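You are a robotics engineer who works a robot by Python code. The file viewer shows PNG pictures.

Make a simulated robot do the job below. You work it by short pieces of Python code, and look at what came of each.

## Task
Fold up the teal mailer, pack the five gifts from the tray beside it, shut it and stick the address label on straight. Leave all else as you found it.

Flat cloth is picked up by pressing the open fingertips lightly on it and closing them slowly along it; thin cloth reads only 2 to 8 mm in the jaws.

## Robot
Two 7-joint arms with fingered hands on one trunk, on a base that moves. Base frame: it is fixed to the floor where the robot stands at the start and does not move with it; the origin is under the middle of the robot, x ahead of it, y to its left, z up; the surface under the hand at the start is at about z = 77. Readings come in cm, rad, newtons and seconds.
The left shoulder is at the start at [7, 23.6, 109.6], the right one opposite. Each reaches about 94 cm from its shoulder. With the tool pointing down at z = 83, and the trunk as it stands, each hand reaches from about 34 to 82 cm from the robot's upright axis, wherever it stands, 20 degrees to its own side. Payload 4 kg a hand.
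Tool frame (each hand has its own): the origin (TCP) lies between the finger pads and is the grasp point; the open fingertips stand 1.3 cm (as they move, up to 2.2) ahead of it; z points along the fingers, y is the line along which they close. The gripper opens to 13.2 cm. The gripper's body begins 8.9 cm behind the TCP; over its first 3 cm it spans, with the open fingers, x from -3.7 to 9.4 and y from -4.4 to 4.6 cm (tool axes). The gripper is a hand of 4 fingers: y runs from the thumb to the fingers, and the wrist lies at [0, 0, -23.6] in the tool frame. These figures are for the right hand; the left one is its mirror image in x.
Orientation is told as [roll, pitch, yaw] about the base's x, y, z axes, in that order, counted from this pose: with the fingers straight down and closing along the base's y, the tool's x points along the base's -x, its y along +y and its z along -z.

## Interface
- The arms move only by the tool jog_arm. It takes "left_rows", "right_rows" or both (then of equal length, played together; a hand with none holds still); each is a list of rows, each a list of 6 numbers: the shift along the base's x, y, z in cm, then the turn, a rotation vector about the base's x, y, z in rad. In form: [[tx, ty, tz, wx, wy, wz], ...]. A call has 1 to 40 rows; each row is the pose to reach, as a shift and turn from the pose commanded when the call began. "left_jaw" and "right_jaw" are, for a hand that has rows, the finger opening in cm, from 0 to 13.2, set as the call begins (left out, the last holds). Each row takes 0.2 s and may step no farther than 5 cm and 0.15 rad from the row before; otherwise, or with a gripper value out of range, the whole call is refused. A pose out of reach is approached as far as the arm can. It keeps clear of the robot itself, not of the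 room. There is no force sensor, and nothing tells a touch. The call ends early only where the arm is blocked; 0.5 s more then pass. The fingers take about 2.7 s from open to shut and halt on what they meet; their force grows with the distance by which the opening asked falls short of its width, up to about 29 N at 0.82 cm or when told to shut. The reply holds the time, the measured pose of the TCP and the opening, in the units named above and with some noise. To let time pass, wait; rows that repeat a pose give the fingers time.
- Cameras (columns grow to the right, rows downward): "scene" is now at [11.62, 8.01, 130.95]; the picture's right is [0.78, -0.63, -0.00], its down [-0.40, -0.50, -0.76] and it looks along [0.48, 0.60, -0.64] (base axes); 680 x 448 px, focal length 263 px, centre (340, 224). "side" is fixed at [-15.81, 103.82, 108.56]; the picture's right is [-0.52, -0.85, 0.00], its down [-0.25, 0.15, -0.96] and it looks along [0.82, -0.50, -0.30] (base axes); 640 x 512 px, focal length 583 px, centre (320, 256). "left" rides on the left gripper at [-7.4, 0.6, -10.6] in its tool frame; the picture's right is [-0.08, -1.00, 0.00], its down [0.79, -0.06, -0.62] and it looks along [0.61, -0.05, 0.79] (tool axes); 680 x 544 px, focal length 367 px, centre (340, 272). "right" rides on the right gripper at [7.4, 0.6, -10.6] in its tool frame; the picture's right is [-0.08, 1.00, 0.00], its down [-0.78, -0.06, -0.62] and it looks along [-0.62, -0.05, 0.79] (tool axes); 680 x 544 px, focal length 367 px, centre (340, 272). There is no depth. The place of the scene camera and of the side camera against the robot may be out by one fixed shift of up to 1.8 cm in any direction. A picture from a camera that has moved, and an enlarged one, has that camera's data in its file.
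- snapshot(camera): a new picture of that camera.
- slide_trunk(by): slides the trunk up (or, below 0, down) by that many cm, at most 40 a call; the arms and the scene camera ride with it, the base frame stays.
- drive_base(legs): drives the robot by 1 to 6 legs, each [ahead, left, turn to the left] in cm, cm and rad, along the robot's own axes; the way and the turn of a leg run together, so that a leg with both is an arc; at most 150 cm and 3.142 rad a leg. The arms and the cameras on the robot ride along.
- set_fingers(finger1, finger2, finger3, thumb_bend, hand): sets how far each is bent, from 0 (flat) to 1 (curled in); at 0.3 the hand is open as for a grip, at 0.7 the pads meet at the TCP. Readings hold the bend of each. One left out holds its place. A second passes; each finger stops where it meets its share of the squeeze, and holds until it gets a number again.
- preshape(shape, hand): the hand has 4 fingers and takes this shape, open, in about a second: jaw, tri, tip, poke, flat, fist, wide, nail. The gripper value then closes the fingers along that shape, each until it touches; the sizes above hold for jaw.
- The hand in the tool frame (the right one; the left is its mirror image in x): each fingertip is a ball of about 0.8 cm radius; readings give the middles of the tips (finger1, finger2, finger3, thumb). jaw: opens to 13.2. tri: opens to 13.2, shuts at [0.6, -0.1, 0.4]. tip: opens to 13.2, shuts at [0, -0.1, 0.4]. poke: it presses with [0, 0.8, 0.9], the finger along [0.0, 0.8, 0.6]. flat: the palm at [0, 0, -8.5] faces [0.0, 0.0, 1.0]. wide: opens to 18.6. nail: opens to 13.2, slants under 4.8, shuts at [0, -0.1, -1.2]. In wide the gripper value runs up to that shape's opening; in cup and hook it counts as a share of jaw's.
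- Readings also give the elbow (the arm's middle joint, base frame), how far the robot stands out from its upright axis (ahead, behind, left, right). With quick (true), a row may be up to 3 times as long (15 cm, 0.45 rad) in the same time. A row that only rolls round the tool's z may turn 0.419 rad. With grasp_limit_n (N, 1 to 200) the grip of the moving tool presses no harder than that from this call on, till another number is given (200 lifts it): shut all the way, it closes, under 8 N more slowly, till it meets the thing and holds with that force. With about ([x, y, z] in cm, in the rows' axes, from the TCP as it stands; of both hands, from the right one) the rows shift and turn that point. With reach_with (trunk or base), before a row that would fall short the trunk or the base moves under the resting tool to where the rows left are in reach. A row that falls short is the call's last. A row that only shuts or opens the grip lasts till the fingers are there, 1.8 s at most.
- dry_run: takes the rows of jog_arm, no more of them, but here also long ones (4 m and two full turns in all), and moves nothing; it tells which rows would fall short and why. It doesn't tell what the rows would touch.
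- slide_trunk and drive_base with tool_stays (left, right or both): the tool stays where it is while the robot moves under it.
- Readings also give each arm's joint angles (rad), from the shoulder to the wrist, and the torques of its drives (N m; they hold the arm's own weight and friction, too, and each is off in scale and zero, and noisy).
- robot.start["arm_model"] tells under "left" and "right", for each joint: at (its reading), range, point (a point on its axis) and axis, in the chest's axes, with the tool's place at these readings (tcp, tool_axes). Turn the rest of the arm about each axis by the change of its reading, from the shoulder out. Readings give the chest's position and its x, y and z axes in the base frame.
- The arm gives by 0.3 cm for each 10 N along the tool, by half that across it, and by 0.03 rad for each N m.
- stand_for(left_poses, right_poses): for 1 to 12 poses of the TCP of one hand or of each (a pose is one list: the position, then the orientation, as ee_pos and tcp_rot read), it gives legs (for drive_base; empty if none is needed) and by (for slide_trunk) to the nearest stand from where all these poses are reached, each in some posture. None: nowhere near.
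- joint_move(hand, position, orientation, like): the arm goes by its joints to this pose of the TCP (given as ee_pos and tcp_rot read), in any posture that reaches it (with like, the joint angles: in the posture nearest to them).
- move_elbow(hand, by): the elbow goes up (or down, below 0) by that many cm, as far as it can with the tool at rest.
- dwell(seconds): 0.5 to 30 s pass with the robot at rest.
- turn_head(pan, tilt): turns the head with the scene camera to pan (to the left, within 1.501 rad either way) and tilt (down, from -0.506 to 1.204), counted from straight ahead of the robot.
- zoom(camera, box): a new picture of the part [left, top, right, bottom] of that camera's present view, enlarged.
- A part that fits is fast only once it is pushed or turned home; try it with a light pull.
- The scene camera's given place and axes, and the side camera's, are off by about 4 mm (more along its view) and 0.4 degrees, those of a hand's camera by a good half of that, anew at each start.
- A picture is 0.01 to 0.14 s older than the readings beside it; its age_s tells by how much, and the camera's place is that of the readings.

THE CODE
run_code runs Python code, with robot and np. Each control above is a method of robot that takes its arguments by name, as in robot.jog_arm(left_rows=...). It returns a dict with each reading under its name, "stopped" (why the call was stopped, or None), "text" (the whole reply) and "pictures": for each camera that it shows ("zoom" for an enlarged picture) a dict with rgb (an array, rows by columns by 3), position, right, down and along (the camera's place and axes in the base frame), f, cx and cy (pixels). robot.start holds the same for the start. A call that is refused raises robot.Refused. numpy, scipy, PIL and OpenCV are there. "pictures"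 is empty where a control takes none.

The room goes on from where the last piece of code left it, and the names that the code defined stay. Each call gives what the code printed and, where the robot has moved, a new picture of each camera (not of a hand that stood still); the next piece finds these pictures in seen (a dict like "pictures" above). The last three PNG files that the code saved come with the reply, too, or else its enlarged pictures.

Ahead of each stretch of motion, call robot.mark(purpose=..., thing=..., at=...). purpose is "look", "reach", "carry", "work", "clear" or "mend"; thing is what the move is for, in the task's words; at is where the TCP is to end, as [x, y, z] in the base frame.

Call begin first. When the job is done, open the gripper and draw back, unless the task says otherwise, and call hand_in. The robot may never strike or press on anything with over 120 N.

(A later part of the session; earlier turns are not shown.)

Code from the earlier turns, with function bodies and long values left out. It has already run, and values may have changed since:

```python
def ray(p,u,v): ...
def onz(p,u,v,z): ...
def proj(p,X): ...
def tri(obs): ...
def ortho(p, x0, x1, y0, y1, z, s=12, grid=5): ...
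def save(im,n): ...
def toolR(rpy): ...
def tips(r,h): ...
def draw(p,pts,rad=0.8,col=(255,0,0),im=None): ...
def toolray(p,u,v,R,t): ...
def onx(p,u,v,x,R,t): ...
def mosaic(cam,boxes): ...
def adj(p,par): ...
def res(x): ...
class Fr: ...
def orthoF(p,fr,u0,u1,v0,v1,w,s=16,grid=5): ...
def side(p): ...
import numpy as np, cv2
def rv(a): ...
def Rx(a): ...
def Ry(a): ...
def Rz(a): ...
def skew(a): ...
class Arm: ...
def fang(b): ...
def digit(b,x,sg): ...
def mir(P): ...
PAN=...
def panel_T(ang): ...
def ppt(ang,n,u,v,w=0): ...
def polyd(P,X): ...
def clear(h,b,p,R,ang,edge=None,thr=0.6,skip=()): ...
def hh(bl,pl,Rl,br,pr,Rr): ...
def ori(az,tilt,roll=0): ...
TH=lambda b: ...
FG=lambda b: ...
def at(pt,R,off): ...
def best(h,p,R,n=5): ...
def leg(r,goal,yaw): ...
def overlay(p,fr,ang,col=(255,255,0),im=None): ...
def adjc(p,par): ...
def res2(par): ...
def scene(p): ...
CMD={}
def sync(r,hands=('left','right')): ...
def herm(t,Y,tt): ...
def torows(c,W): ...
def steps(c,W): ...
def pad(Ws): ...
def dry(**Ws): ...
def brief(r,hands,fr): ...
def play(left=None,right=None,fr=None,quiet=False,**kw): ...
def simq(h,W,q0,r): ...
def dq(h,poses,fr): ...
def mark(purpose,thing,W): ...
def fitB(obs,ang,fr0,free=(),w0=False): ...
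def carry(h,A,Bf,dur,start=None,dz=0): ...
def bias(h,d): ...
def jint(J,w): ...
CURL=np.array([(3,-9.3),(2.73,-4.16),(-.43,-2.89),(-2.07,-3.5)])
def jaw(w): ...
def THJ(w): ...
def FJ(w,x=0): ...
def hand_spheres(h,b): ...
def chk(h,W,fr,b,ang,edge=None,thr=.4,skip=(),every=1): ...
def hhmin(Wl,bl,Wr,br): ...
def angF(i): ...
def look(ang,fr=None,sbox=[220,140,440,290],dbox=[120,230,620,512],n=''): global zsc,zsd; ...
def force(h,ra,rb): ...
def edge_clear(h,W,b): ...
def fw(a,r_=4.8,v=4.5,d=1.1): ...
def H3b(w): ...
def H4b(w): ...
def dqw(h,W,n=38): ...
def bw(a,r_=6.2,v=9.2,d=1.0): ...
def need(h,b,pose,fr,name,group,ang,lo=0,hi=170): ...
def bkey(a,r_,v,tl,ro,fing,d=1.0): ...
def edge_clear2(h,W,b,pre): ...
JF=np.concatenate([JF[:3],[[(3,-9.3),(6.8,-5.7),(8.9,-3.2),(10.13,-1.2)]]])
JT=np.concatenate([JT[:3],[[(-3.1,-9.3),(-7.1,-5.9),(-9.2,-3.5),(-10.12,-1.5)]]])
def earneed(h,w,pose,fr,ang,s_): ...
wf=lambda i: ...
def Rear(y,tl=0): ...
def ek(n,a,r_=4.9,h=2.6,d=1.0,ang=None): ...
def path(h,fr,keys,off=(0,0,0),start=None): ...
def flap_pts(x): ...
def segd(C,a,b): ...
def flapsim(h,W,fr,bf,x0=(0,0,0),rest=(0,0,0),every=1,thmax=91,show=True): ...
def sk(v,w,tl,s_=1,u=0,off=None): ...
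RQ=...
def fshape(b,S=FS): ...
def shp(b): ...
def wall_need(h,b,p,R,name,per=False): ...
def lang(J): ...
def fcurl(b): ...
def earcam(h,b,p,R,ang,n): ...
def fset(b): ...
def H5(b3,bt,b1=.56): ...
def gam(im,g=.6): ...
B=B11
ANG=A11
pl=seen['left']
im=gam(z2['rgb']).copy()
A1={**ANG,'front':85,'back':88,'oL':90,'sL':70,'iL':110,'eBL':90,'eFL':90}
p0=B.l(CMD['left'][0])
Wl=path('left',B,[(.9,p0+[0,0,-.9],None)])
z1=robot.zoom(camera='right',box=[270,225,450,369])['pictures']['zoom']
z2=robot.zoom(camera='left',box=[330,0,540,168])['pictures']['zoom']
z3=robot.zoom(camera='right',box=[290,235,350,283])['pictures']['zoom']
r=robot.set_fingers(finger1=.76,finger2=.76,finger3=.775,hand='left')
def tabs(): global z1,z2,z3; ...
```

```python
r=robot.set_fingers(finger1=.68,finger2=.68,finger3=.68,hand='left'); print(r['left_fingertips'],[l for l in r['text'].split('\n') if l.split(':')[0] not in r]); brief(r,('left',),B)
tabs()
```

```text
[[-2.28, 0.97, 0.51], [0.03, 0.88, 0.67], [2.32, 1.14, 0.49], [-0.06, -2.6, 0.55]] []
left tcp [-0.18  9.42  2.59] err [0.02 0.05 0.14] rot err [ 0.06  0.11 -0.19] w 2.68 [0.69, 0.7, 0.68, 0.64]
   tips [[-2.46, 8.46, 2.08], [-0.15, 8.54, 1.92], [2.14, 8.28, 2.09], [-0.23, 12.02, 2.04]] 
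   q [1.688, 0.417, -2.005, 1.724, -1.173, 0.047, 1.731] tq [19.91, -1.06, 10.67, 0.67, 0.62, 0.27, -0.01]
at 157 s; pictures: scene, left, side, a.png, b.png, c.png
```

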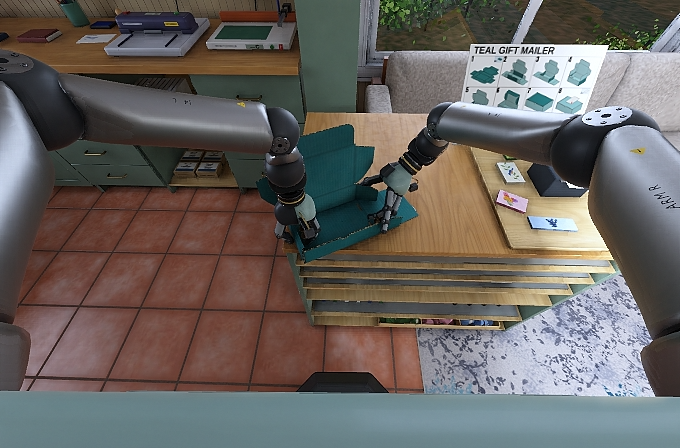

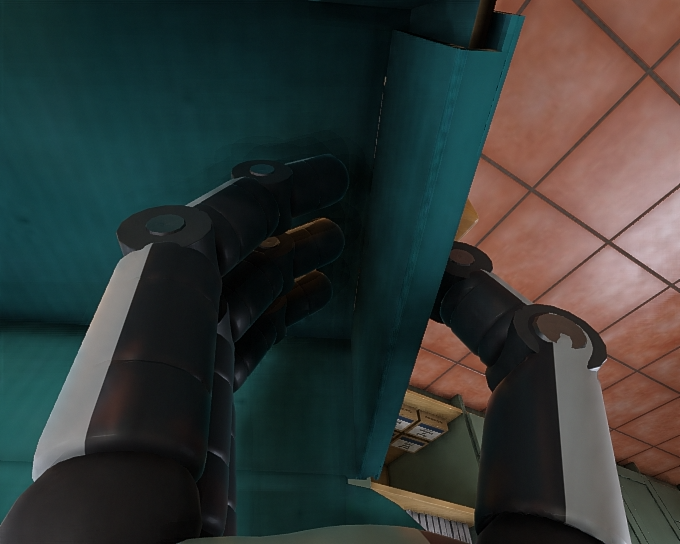

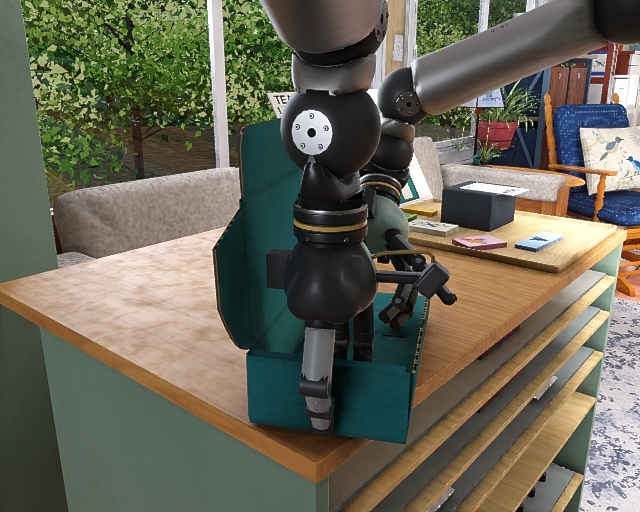

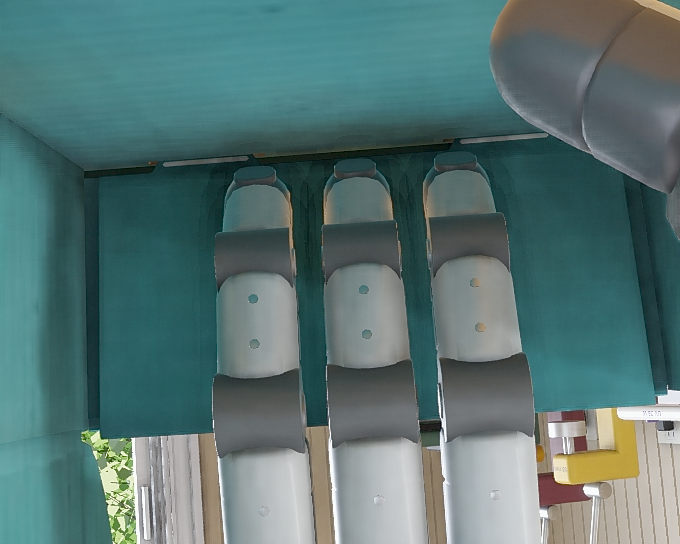

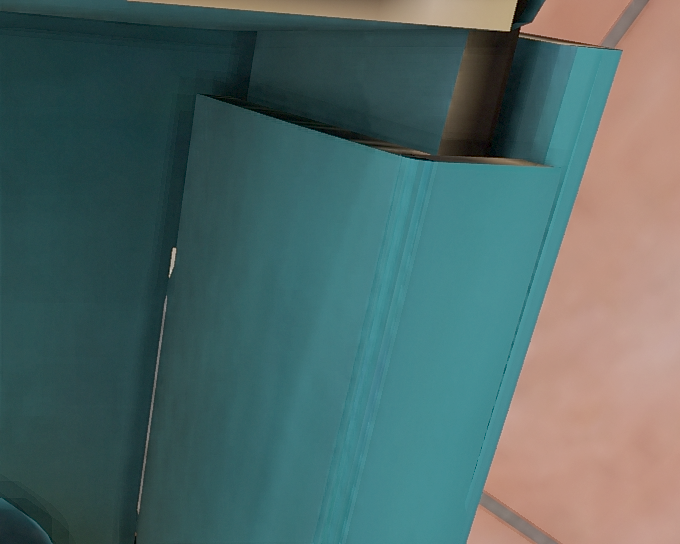

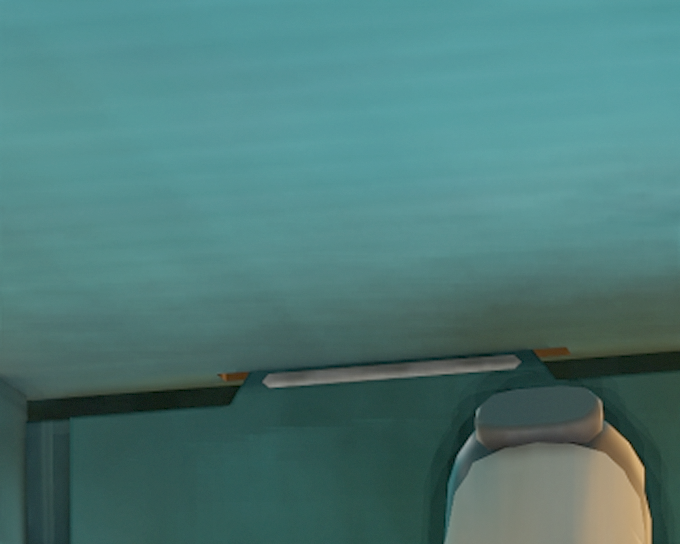

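```python
pl=seen['left']; pr=robot.snapshot(camera='right')['pictures']['right']
for w in (6.8,7.0,7.2):
    print(w,[B.l(onz(z2,u,v,77+w)).round(2).tolist() for u,v in((405,157),(430,160),(560,168),(622,50))])
print('slot',B.l(onz(z2,171,248,77.3)),'corner',B.l(onz(z2,196,95,77.55)))
z4=robot.zoom(camera='left',box=[310,420,430,516])['pictures']['zoom']; save(gam(z4['rgb']),'a.png')
z5=robot.zoom(camera='right',box=[150,130,450,370])['pictures']['zoom']; save(gam(z5['rgb']),'b.png')
zsd=side(robot.zoom(camera="side",box=[200,290,460,498])['pictures']['zoom']); save(gam(zsd['rgb']),'c.png')
```

```text
6.8 [[-6.88, 10.56, 6.8], [-6.88, 10.68, 6.8], [-6.89, 11.29, 6.8], [-7.35, 11.41, 6.8]]
7.0 [[-6.9, 10.51, 7.0], [-6.9, 10.62, 7.0], [-6.91, 11.21, 7.0], [-7.36, 11.33, 7.0]]
7.2 [[-6.92, 10.45, 7.2], [-6.92, 10.56, 7.2], [-6.93, 11.13, 7.2], [-7.36, 11.24, 7.2]]
slot [-5.34 10.31  0.3 ] corner [-6.61 10.33  0.55]
at 157 s; pictures: a.png, b.png, c.png
```

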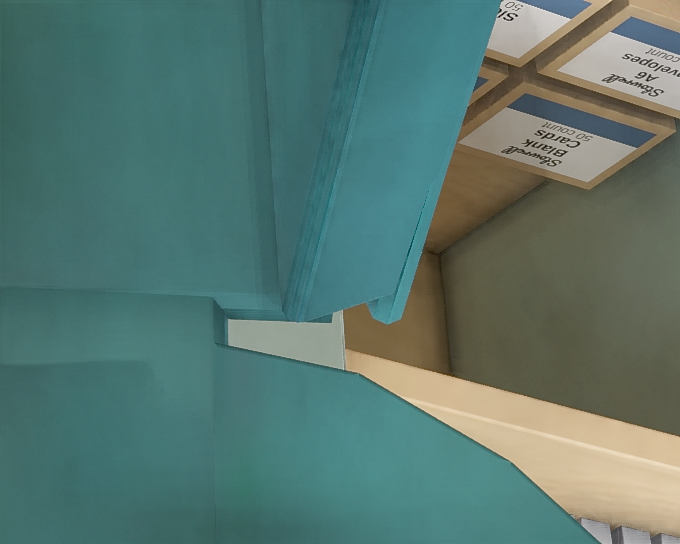

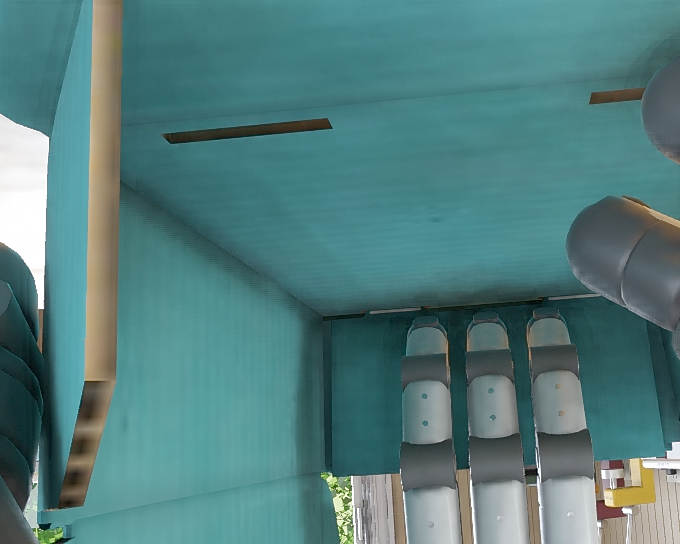

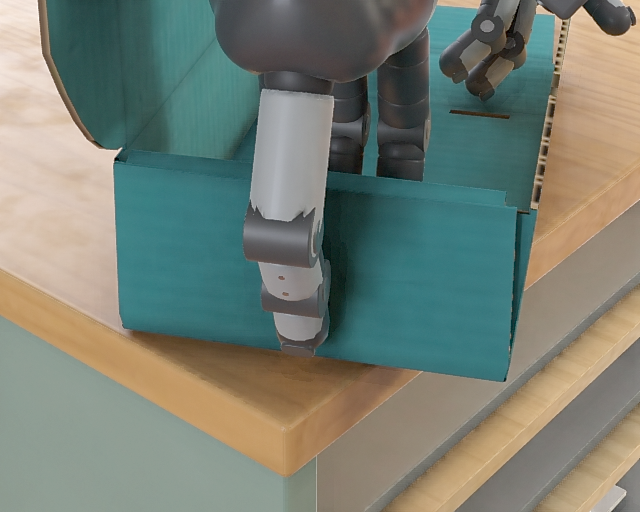

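```python
print([B.l(onz(z4,u,v,84.05)).round(2).tolist() for u,v in((285,318),(305,320),(402,318))])
R0L=ori(-90,0)
Wl=path('left',B,[(.4,(-.25,9.85,3.4),R0L),(.7,(-.3,10.0,8.6),R0L),(.5,(-.3,11.55,9.5),R0L),(.4,(-.3,11.65,8.7),R0L),(.8,(-.3,11.65,7.5),R0L)])
bl=[fset(.685)]*3+[jint(JT,3.4)]
Bt=Fr(B.w([-.3,.38,0]),B.yaw)
chk('left',Wl,Bt,bl,{**A1,'sL':68,'iL':112},thr=.25,skip=('base',))
mark('work','tabs of the left wall of the teal mailer',Wl)
r=play(left=Wl,fr=B); print(r['left_fingertips'])
z1=robot.zoom(camera='right',box=[270,225,450,369])['pictures']['zoom']
z3=robot.zoom(camera='right',box=[290,235,420,300])['pictures']['zoom']
save(gam(z1['rgb']),'a.png'); save(gam(z3['rgb']),'c.png')
```

```text
[[6.98, 10.57, 7.05], [7.0, 10.71, 7.05], [6.92, 11.35, 7.05]]
left 0 {'oL': ('thT', 0.09)}
left 10 {'sL': ('f2T', -0.05), 'iL': ('f1T', -0.05)}
left 11 {'oL': ('f2T', 0.03), 'sL': ('f2T', -0.44), 'iL': ('f2T', -0.44)}
left 12 {'eBL': ('f3T', 0.2), 'eFL': ('f1T', 0.14), 'oL': ('f2T', -0.18), 'sL': ('f2T', -0.74), 'iL': ('f2T', -0.74)}
left 13 {'eBL': ('f3T', 0.1), 'eFL': ('f1T', 0.04), 'oL': ('f2T', -0.25), 'sL': ('f2T', -0.86), 'iL': ('f2T', -0.86)}
clock 160.2
left tcp [-0.35 11.5   8.31] err [-0.05 -0.15  0.81] rot err [-0.34 -0.34 -0.08] w 2.22 [0.68, 0.68, 0.68, 0.63]
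   tips [[-2.65, 10.41, 7.76], [-0.35, 10.25, 7.77], [1.97, 10.28, 7.88], [-0.3, 13.17, 8.17]] 
   q [1.805, 0.501, -1.979, 1.848, -1.227, 0.11, 1.763] tq [12.14, -1.39, 5.86, 1.31, 0.86, 0.22, -0.13]
[[-2.3, 1.09, 0.54], [0.0, 1.24, 0.55], [2.32, 1.21, 0.45], [0.05, -1.67, 0.13]]
at 160 s; pictures: scene, left, side, a.png, c.png
```

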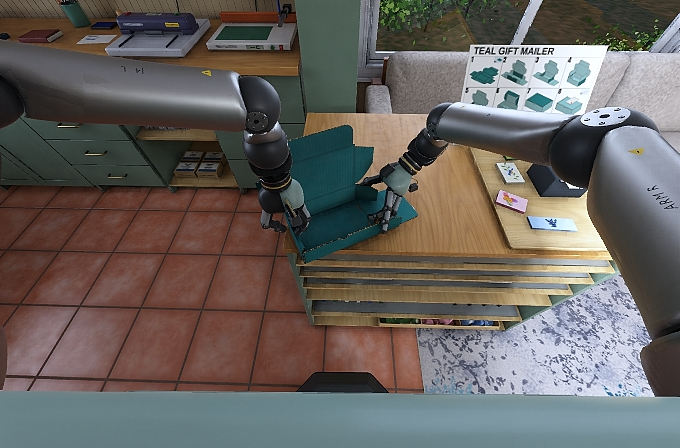

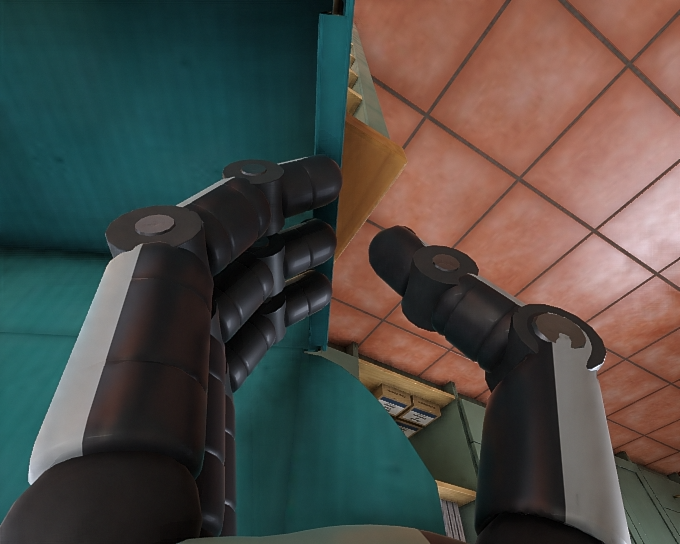

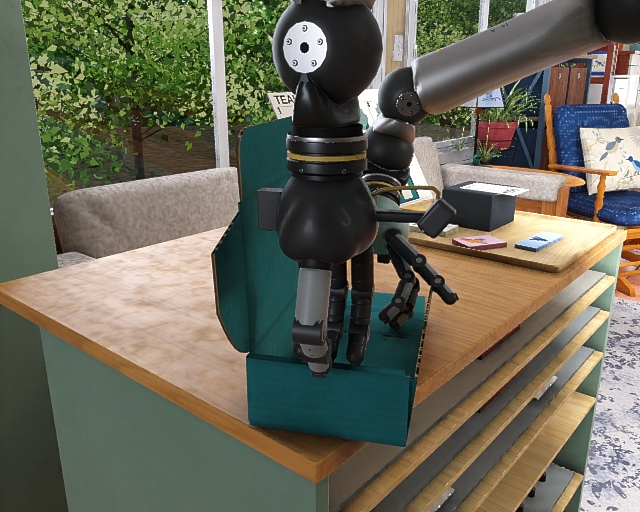

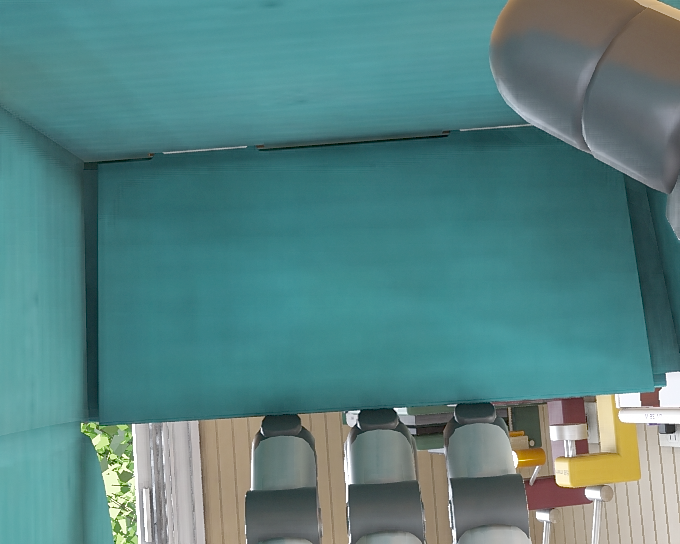

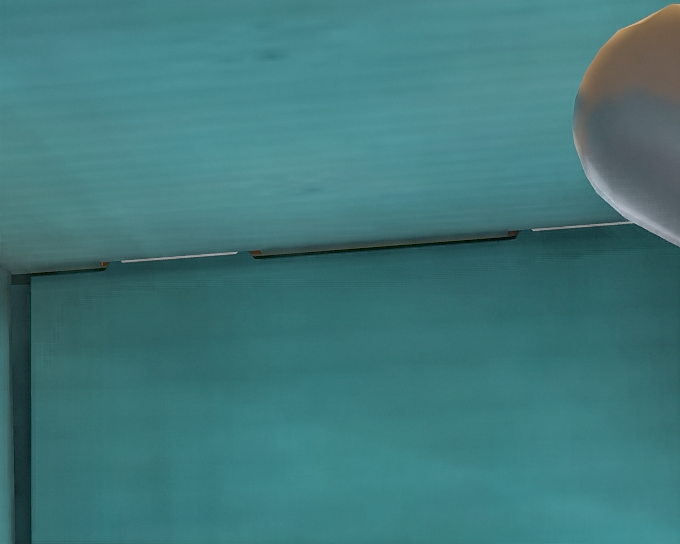

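```python
print(r['text']); print(r.keys())
z3=robot.zoom(camera='right',box=[290,240,350,288])['pictures']['zoom']
z6=robot.zoom(camera='left',box=[280,0,380,80])['pictures']['zoom']
zsd=side(robot.zoom(camera="side",box=[360,340,460,420])['pictures']['zoom'])
save(gam(z3['rgb']),'a.png'); save(gam(z6['rgb']),'b.png'); save(gam(zsd['rgb']),'c.png')
```

```text
clock: 160.2
left_ee_pos: [21.22, 80.8, 85.31]
left_tcp_rot: [0.006, 0.006, -2.356]
left_width: 2.22
left_shape: fingers
left_bend: [0.68, 0.68, 0.68, 0.63]
left_fingertips: [[-2.3, 1.09, 0.54], [0.0, 1.24, 0.55], [2.32, 1.21, 0.45], [0.05, -1.67, 0.13]]
left_joint angles: [1.805, 0.501, -1.979, 1.848, -1.227, 0.11, 1.763]
left_joint torques: [12.14, -1.39, 5.86, 1.31, 0.86, 0.22, -0.13]
left_elbow: [1.67, 100.04, 125.74]
right_ee_pos: [37.45, 66.0, 80.18]
right_tcp_rot: [0.012, -0.779, 2.321]
right_width: 10.32
right_shape: fingers
right_bend: [0.5, 0.56, 0.0, 0.33]
right_fingertips: [[2.32, 4.05, 0.57], [-0.03, 3.11, 0.52], [-2.32, 10.5, -1.38], [-0.03, -7.4, 0.39]]
right_joint angles: [1.497, 0.34, -2.042, 0.932, -0.822, 0.97, -1.136]
right_joint torques: [16.94, -2.81, 3.25, -2.31, 0.21, 0.36, -0.19]
right_elbow: [27.43, 34.66, 115.69]
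left joints allow a turn about the tool's z of: [4.887, -1.222]
trunk travel left (down, up): [-67.4, 26.6]
robot x, y, heading: [-20.98, 51.34, 0.348]
stands out: [73.5, 28.8, 45.1, 40.8]
chest position: [-21.15, 51.61, 119.43]
chest axes: [[0.94, 0.3413, -0.0022], [-0.3413, 0.94, 0.0003], [0.0022, 0.0005, 1.0]]
head pan, tilt: [-0.002, 0.948]
dict_keys(['stopped', 'text', 'clock', 'left_ee_pos', 'left_tcp_rot', 'left_width', 'left_shape', 'left_bend', 'left_fingertips', 'left_joint angles', 'left_joint torques', 'left_elbow', 'right_ee_pos', 'right_tcp_rot', 'right_width', 'right_shape', 'right_bend', 'right_fingertips', 'right_joint angles', 'right_joint torques', 'right_elbow', "left joints allow a turn about the tool's z of", 'trunk travel left (down, up)', 'robot x, y, heading', 'stands out', 'chest position', 'chest axes', 'head pan, tilt', 'pictures'])
at 160 s; pictures: a.png, b.png, c.png
```

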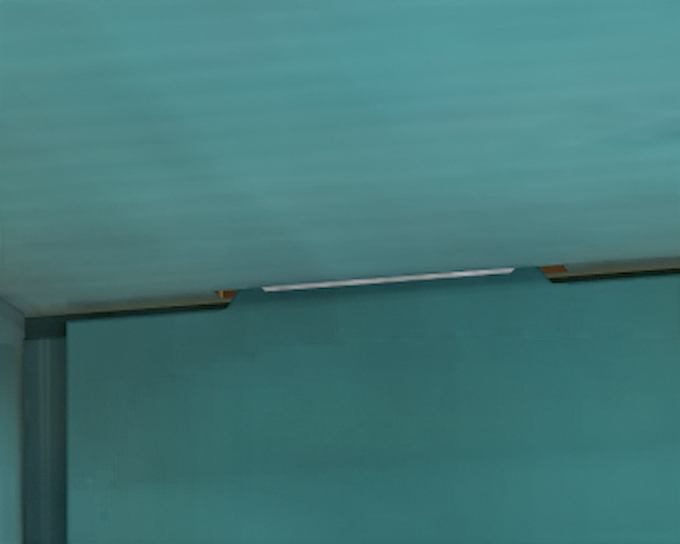

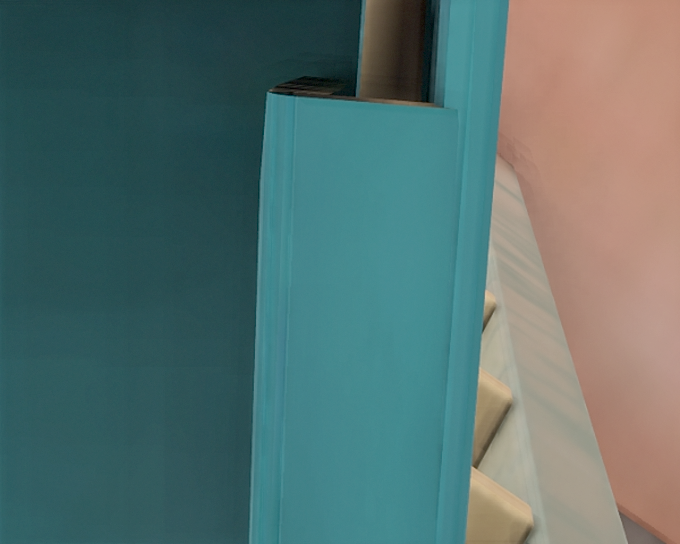

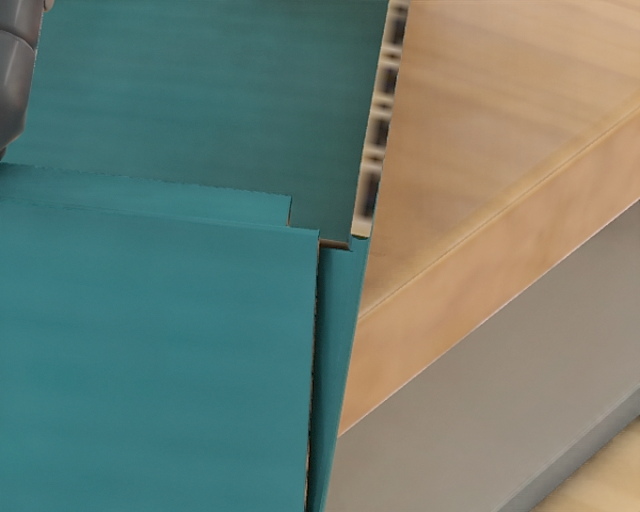

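```python
print([B.l(onz(z6,u,v,83.9)).round(2).tolist() for u,v in((268,93),(458,108),(500,108))])
Wl=path('left',B,[(.8,(-.3,11.85,6.95),R0L)])
r=play(left=Wl,fr=B); print(r['left_fingertips'])
z3=robot.zoom(camera='right',box=[290,240,350,288])['pictures']['zoom']
z1=robot.zoom(camera='right',box=[290,235,420,300])['pictures']['zoom']
zsd=side(robot.zoom(camera="side",box=[360,340,460,420])['pictures']['zoom'])
save(gam(z3['rgb']),'a.png'); save(gam(z1['rgb']),'b.png'); save(gam(zsd['rgb']),'c.png')
```

```text
[[-6.96, 10.46, 6.9], [-6.96, 11.22, 6.9], [-6.98, 11.38, 6.9]]
clock 161.5
left tcp [-0.26 11.29  8.25] err [ 0.04 -0.56  1.3 ] rot err [-0.92 -0.23 -0.25] w 1.88 [0.7, 0.7, 0.7, 0.63]
   tips [[-2.57, 10.42, 7.77], [-0.23, 10.43, 7.72], [2.06, 10.39, 7.82], [-0.2, 12.96, 8.09]] 
   q [1.799, 0.506, -1.976, 1.847, -1.216, 0.105, 1.758] tq [7.71, -0.4, -0.26, 1.68, -2.02, 0.63, -0.09]
[[-2.31, 0.87, 0.48], [0.03, 0.85, 0.54], [2.32, 0.88, 0.45], [0.05, -1.67, 0.13]]
at 162 s; pictures: scene, left, side, a.png, b.png, c.png
```

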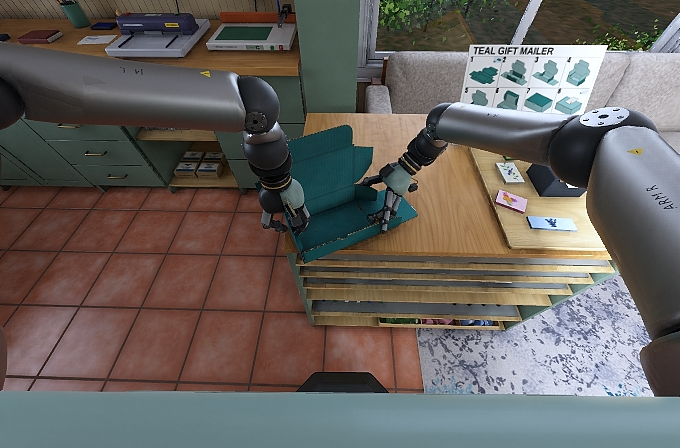

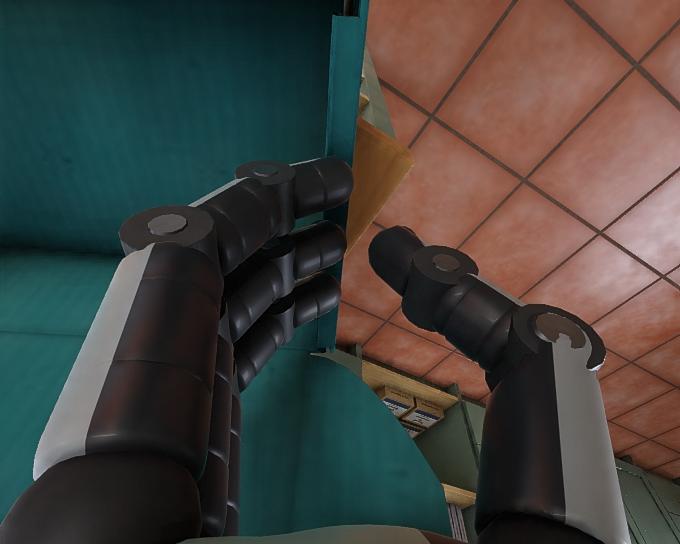

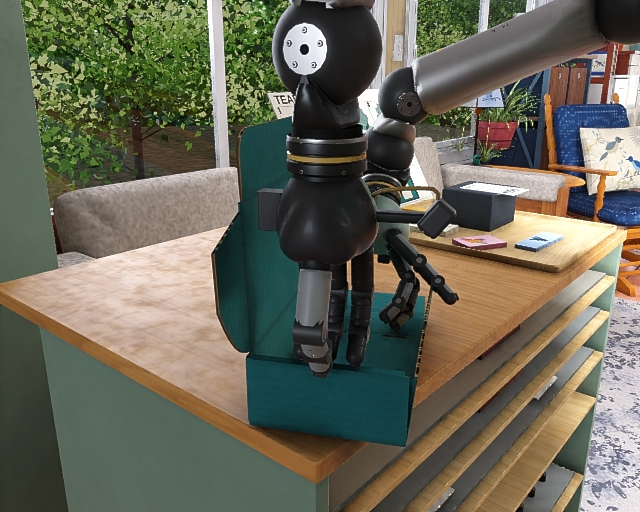

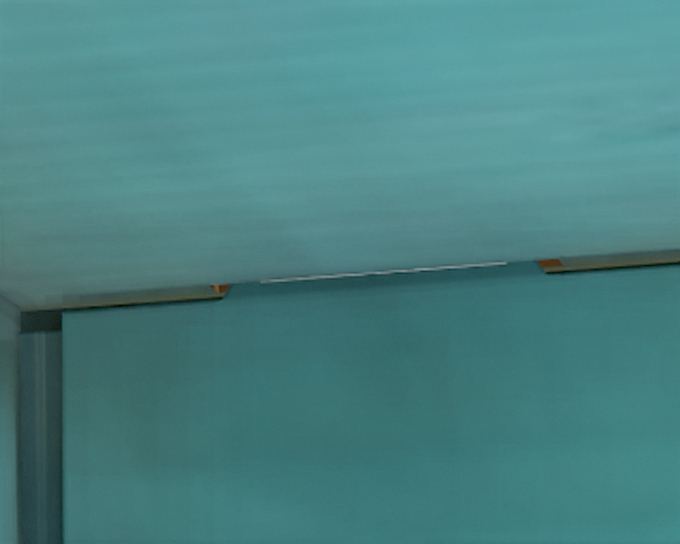

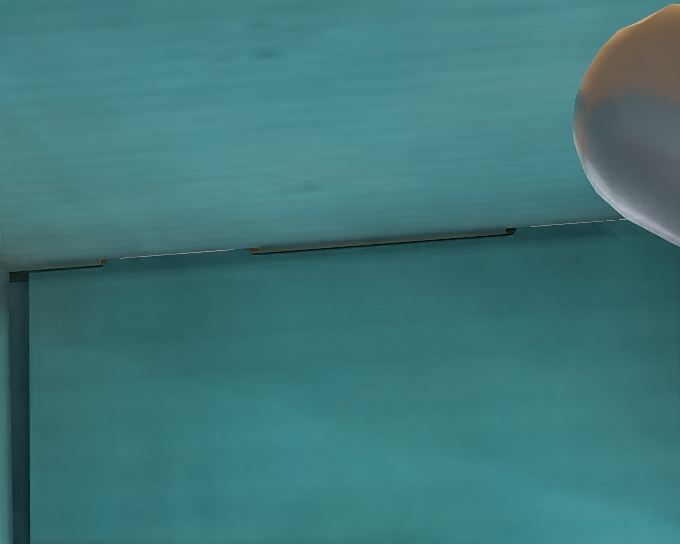

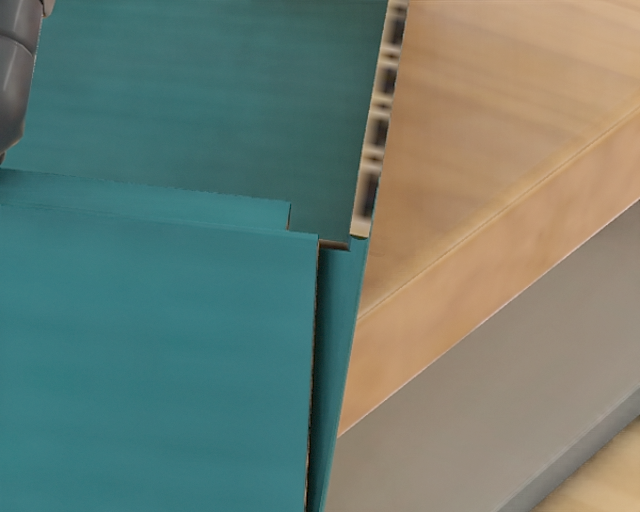

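```python
Wl=path('left',B,[(.7,(-.3,11.5,8.6),R0L),(.5,(-.3,11.1,9.2),R0L)])
robot.mark(purpose='reach',thing='left wall of the teal mailer',at=[float(x) for x in B.w([-.3,10.9,4.3])])
r=play(left=Wl,fr=B); print(r['left_fingertips'])
z3=robot.zoom(camera='right',box=[290,240,350,288])['pictures']['zoom']
z1=robot.zoom(camera='right',box=[270,225,450,369])['pictures']['zoom']
save(gam(z3['rgb']),'a.png'); save(gam(z1['rgb']),'b.png')
```

```text
clock 163.8
left tcp [-0.25 11.11  9.28] err [0.05 0.01 0.08] rot err [ 0.11 -0.11 -0.13] w 2.22 [0.68, 0.68, 0.68, 0.63]
   tips [[-2.5, 9.91, 8.62], [-0.2, 9.88, 8.62], [2.05, 9.9, 8.84], [-0.19, 12.78, 9.15]] 
   q [1.817, 0.489, -1.96, 1.838, -1.25, 0.134, 1.765] tq [18.36, -0.04, 9.63, 0.61, 0.05, -0.02, -0.14]
[[-2.25, 1.2, 0.65], [0.05, 1.23, 0.66], [2.3, 1.2, 0.44], [0.05, -1.67, 0.13]]
at 164 s; pictures: scene, left, side, a.png, b.png
```

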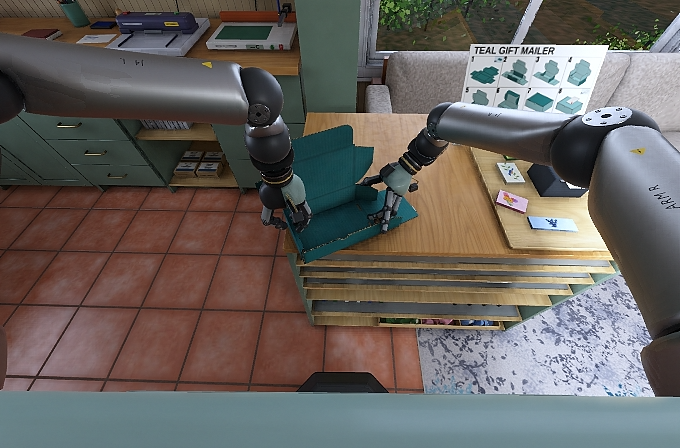

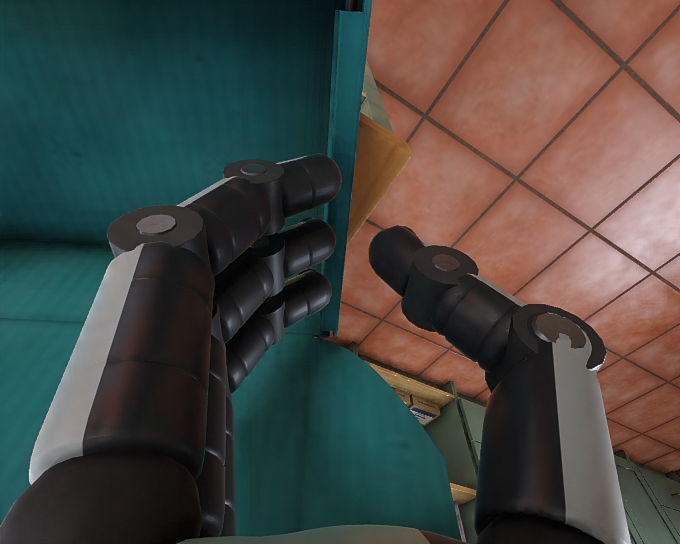

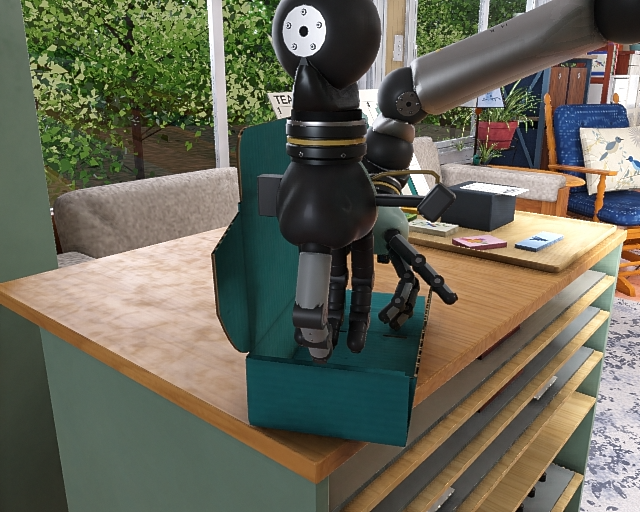

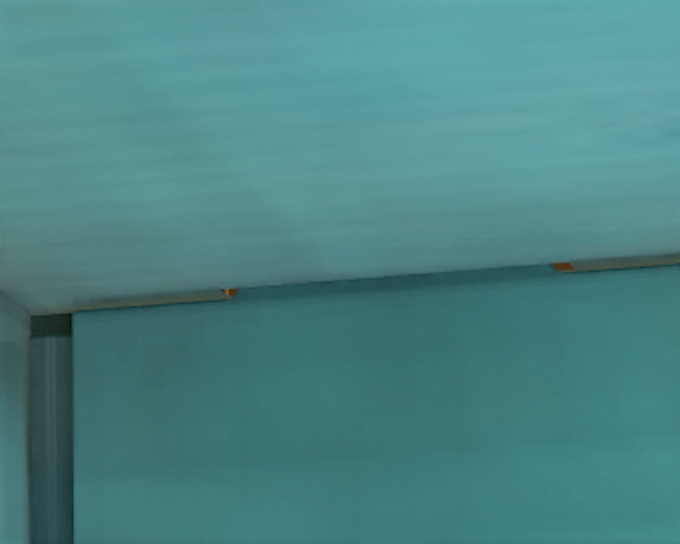

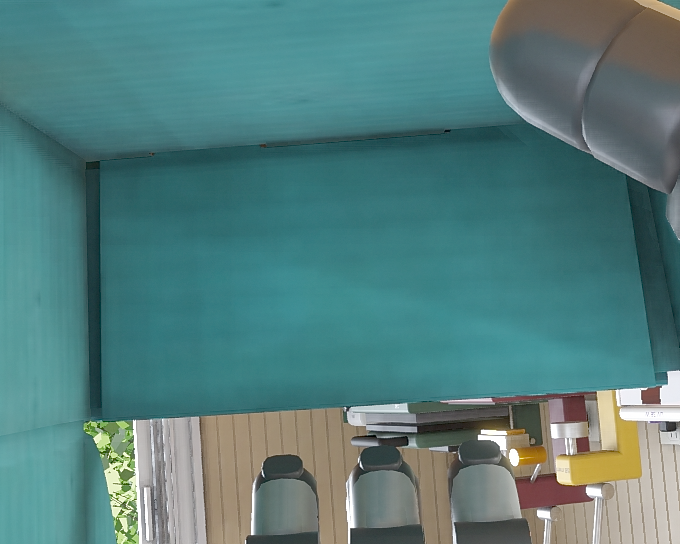

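```python
pl=seen['left']
print([B.l(onz(pl,u,v,83.85)).round(2).tolist() for u,v in((336,11),(363,13),(324,331),(338,334))])
Wl=path('left',B,[(.5,(-.3,10.95,8.9),R0L),(1.0,(-.3,10.92,4.4),R0L)])
r=play(left=Wl,fr=B,left_jaw=3.8,quiet=True)
r=play(left=[Wl[-1]],fr=B,left_jaw=0,grasp_limit_n=20); print(r['left_shape'],r['left_fingertips'])
pl=r['pictures']['left']
```

```text
[[-6.97, 10.45, 6.85], [-6.98, 11.24, 6.85], [6.57, 10.76, 6.85], [6.74, 11.5, 6.85]]
clock 168.3
left tcp [-0.33 10.98  4.41] err [-0.03  0.06  0.01] rot err [-0.   -0.11 -0.13] w 0.62 [0.68, 0.68, 0.68, 0.68]
   tips [[-2.59, 9.92, 3.91], [-0.29, 9.9, 3.96], [1.94, 9.88, 3.9], [-0.38, 12.1, 4.16]] 
   q [1.733, 0.464, -2.011, 1.794, -1.18, 0.058, 1.747] tq [18.51, 0.26, 9.01, 0.77, -0.61, -0.04, -0.08]
wide [[-2.26, 1.07, 0.5], [0.04, 1.08, 0.45], [2.27, 1.09, 0.51], [-0.05, -1.12, 0.25]]
Traceback (most recent call last):
  File "code106", line 6, in <module>
    pl=r['pictures']['left']
       ~~~~~~~~~~~~~^^^^^^^^
KeyError: 'left'
at 168 s; pictures: scene, left, side
```

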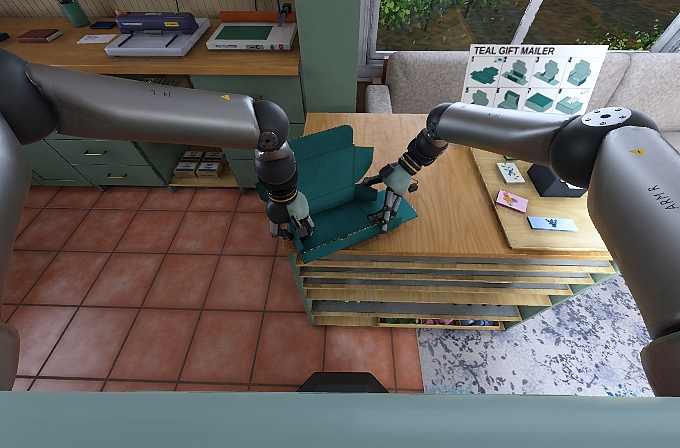

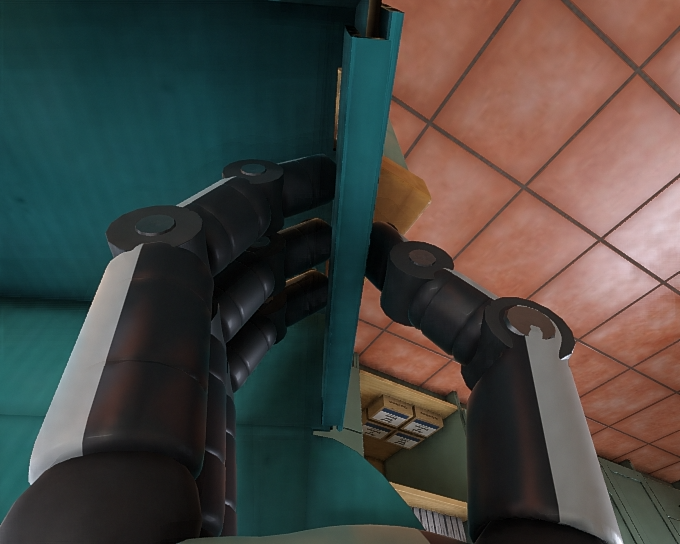

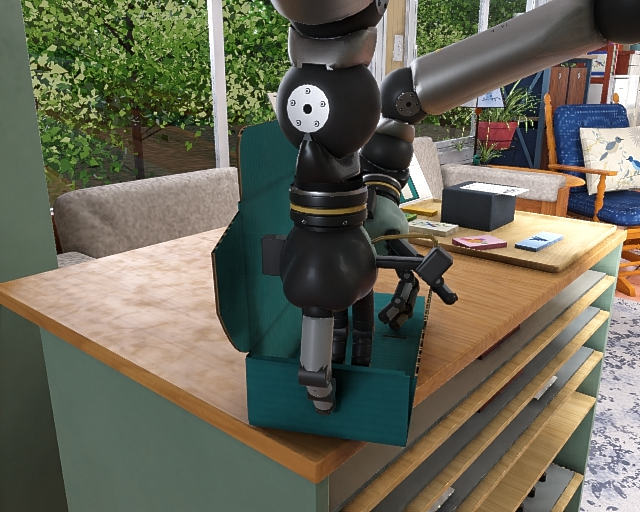

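```python
pl=seen['left']; pr=robot.snapshot(camera='right')['pictures']['right']
z5=robot.zoom(camera='right',box=[150,110,570,380])['pictures']['zoom']
z6=robot.zoom(camera='left',box=[290,0,490,160])['pictures']['zoom']
A2={**ANG,'front':85,'back':87,'oL':90,'sL':90,'iL':90,'eBL':90,'eFL':90,'eBR':30}
Bt=Fr(B.w([-.2,.5,0]),B.yaw)
save(overlay(z5,Bt,A2,im=gam(z5['rgb'])),'a.png'); save(overlay(z6,Bt,A2,im=gam(z6['rgb'])),'b.png')
zsc=scene(robot.zoom(camera="scene",box=[270,160,440,272])['pictures']['zoom']); save(overlay(zsc,Bt,A2),'c.png')
```

```text
at 168 s; pictures: a.png, b.png, c.png
```

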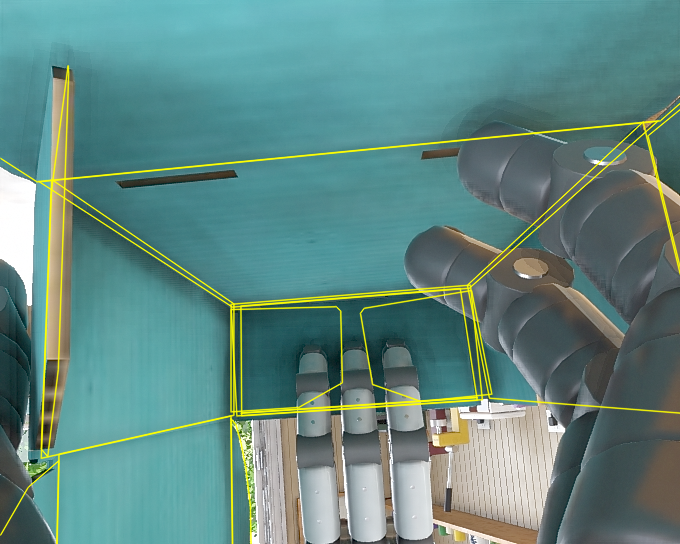

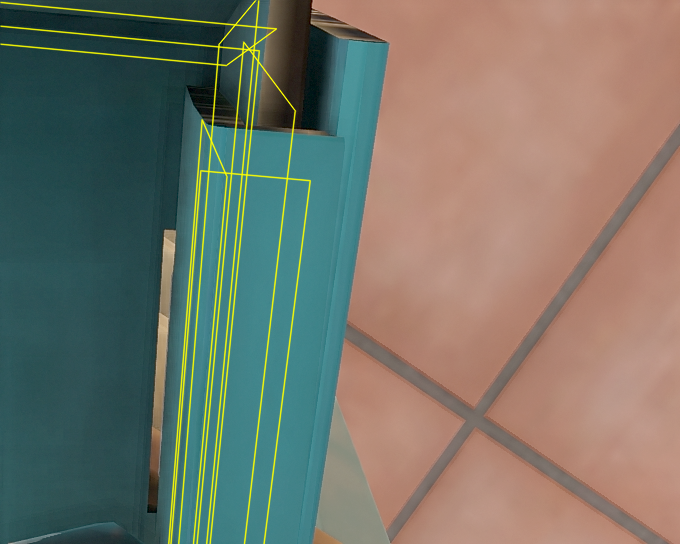

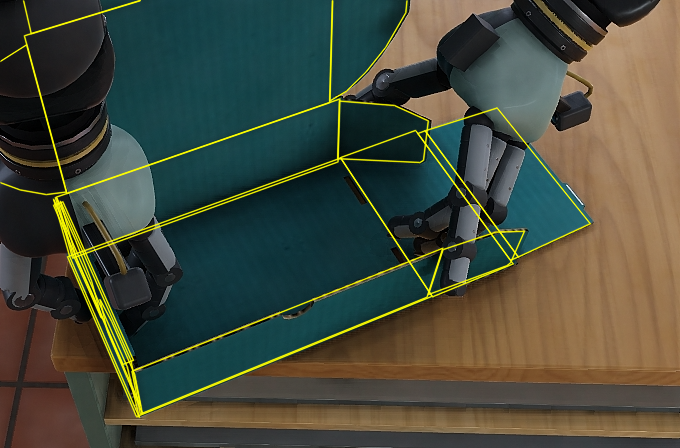

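```python
obs=[(z5,119,185,'base',(5.05,-10.15,.15)),(z5,237,174,'base',(2.2,-10.15,.15)),(z5,422,155,'base',(-2.2,-10.15,.15)),(z6,164,230,'base',(-5.05,9.93,.15)),(z6,147,512,'base',(-2.2,9.93,.15))]
B12,_=fitB(obs,A2,Bt); print(B.l(B12.o),np.degrees(B12.yaw-B.yaw))
print('slot width', [B12.l(onz(z5,u,v,77.3)).round(2).tolist() for u,v in((116,182),(121,188),(235,170),(239,177))])
B=B12; ANG=A2
print(B.l(CMD['right'][0]), B.l(CMD['left'][0]))
def byY(J,y):
    ys=np.abs(J[:,3,0]); return np.array([[np.interp(y,ys,J[:,i,k]) for k in range(2)] for i in range(4)])
def bF(y): return float(np.interp(y,[.8,3.13,4.05,7.42],[.7,.56,.5,.3]))
def bT(y): return float(np.interp(y,[.95,2.25,7.6],[.7,.62,.3]))
HE=[CURL,CURL,byY(JF,3.2),byY(JT,4.6)]
print(bF(3.2),bT(4.6))
def eneed(b,p,R,ang,n):
    S,N=hand_spheres('right',b);X=S[:,:3]@R.T+p
    for a in np.arange(165,-20,-1.):
        Rp,t=panel_T({**ang,n:a})[n];Y=(X-t)@Rp;d=polyd(PAN[n][3],Y)-S[:,3]-.3
        if d.min()<0: i=d.argmin();return float(a+1),N[i],Y[i,:2].round(1).tolist()
for vc in np.arange(-15.5,-9.4,.75):
    p=np.array([0,vc,np.interp(vc,[-15.5,-13],[3.75,2.6])]); print(vc,eneed(HE,p,RQ,ANG,'eFR'),eneed(HE,p,RQ,ANG,'eBR'),clear('right',HE,p,RQ,ANG,thr=.3,skip=('eFR','eBR')))
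```

```text
fit [-20.27   8.45   0.  ] 27.27 {'front': 85, 'back': 87, 'lid': 0.7, 'eBL': 90, 'eFL': 90, 'eFR': -2, 'eBR': 30, 'oL': 90, 'sL': 90, 'iL': 90} res [0.09 0.05 0.03 0.09 0.05]
[-0.17  0.62  0.  ] 1.1714405755052038
slot width [[5.02, -10.55, 0.3], [5.07, -10.14, 0.3], [2.15, -10.52, 0.3], [2.16, -10.06, 0.3]]
[  0.59 -10.9    2.8 ] [ 0.08 10.3   4.4 ]
0.5554347826086957 0.4794392523364486
-15.5 (67.0, 'f3T', [-11.4, -15.5]) (40.0, 'thT', [10.1, -15.8]) {}
-14.75 (76.0, 'f3T', [-11.1, -15.1]) (46.0, 'thT', [9.8, -15.1]) {}
-14.0 (85.0, 'f3T', [-10.7, -14.7]) (54.0, 'thT', [9.4, -14.4]) {}
-13.25 (96.0, 'f3T', [-10.4, -14.5]) (64.0, 'thT', [9.1, -13.8]) {}
-12.5 (107.0, 'f3T', [-10.3, -14.4]) (77.0, 'thT', [9.0, -13.3]) {}
-11.75 (117.0, 'f3T', [-10.3, -14.5]) (94.0, 'thT', [9.0, -12.9]) {}
-11.0 (126.0, 'f3T', [-10.3, -14.7]) (113.0, 'thT', [9.0, -12.7]) {}
-10.25 (134.0, 'f3T', [-10.3, -15.0]) (130.0, 'thT', [9.0, -12.8]) {}
-9.5 (140.0, 'f3T', [-10.3, -15.5]) (143.0, 'thT', [9.0, -13.1]) {}
at 168 s; pictures: none, as the robot has not moved
```

```python
RQ=ori(90,45,90) if False else RQ
print((B.R.T@CMD['right'][1]).round(2), RQ.round(2))
Wr=path('right',B,[(.5,(.6,-11.2,3.8),RQ),(.6,(.5,-13.6,3.85),RQ),(.6,(0.05,-15.5,3.85),RQ)])
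mark('reach','right ears of the teal mailer',Wr)
r=play(right=Wr,fr=B)
robot.mark(purpose='work',thing='right ears of the teal mailer',at=[float(x) for x in B.w([0,-10.3,2.6])])
r=robot.set_fingers(finger1=1.0,finger2=1.0,finger3=.555,thumb_bend=.48,hand='right'); print(r['right_fingertips'],r['right_bend'])
```

```text
[[-0.03 -1.    0.03]
 [-0.71  0.05  0.71]
 [-0.71  0.   -0.71]] [[-0.   -1.    0.  ]
 [-0.71  0.    0.71]
 [-0.71  0.   -0.71]]
clock 170.7
right tcp [  0.18 -15.53   3.82] err [ 0.13 -0.03 -0.03] rot err [-0.08 -0.08 -0.09] w 9.89 [0.52, 0.56, 0.0, 0.33]
   tips [[-3.55, -16.7, 1.77], [-2.93, -15.14, 3.47], [-10.08, -14.71, 6.32], [7.53, -15.24, 3.54]] 
   q [1.529, 0.311, -2.187, 0.805, -0.792, 1.15, -1.22] tq [22.45, -0.47, 3.87, -5.31, 0.1, 0.97, 0.07]
[[2.32, -0.83, -1.1], [-0.03, -1.37, -1.61], [-2.3, 6.57, 0.98], [0.04, -4.15, 0.17]] [0.81, 0.84, 0.33, 0.5]
at 172 s; pictures: scene, right, side
```

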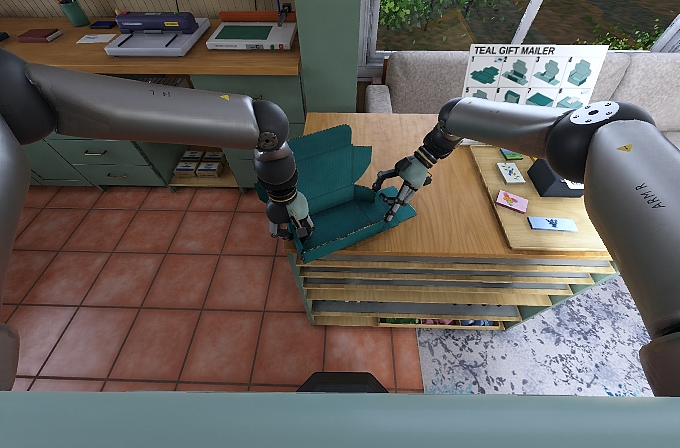

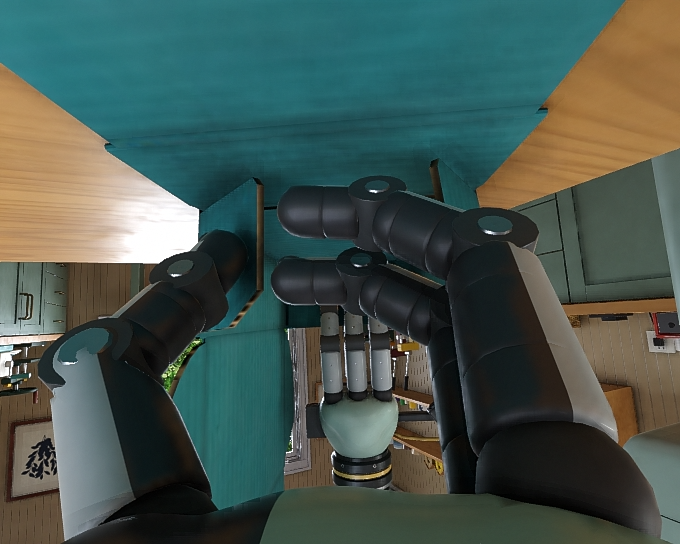

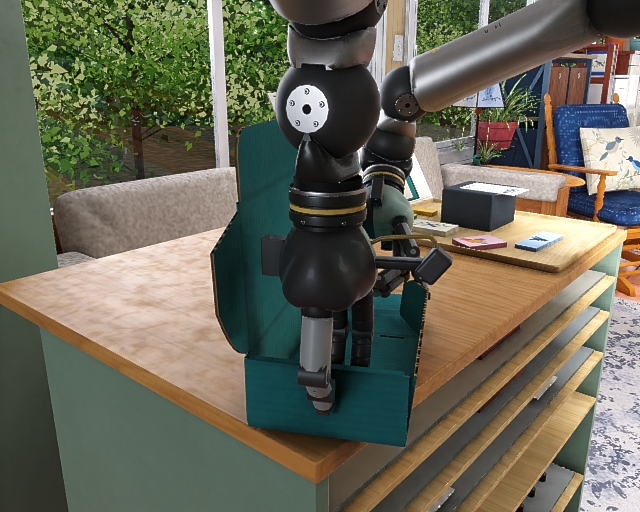

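```python
Wr=path('right',B,[(.9,(0,-15.2,3.0),RQ)])
r=play(right=Wr,fr=B,quiet=True); ft=np.array(r['right_fingertips']); print(ft.tolist(),r['right_bend'])
if abs(ft[2,1]-3.2)<.7 and ft[1,2]<-2.5 and ft[0,2]<-2.5:
    du=(ft[3,1]+4.6)*0.5+(ft[2,1]-3.2)*0.3
    Wr=path('right',B,[(1.6,(du,-10.5,2.6),RQ)])
    r=play(right=Wr,fr=B); print(r['right_fingertips'])
    zsc=scene(robot.zoom(camera="scene",box=[320,160,440,240])['pictures']['zoom']); save(overlay(zsc,B,{**ANG,'eFR':130,'eBR':130}),'c.png')
```

```text
[[2.35, -2.19, -4.47], [0.03, -2.18, -4.33], [-2.31, 5.84, 1.1], [0.05, -3.35, -0.53]] [1.0, 1.0, 0.38, 0.46]
at 174 s; pictures: scene, right, side
```

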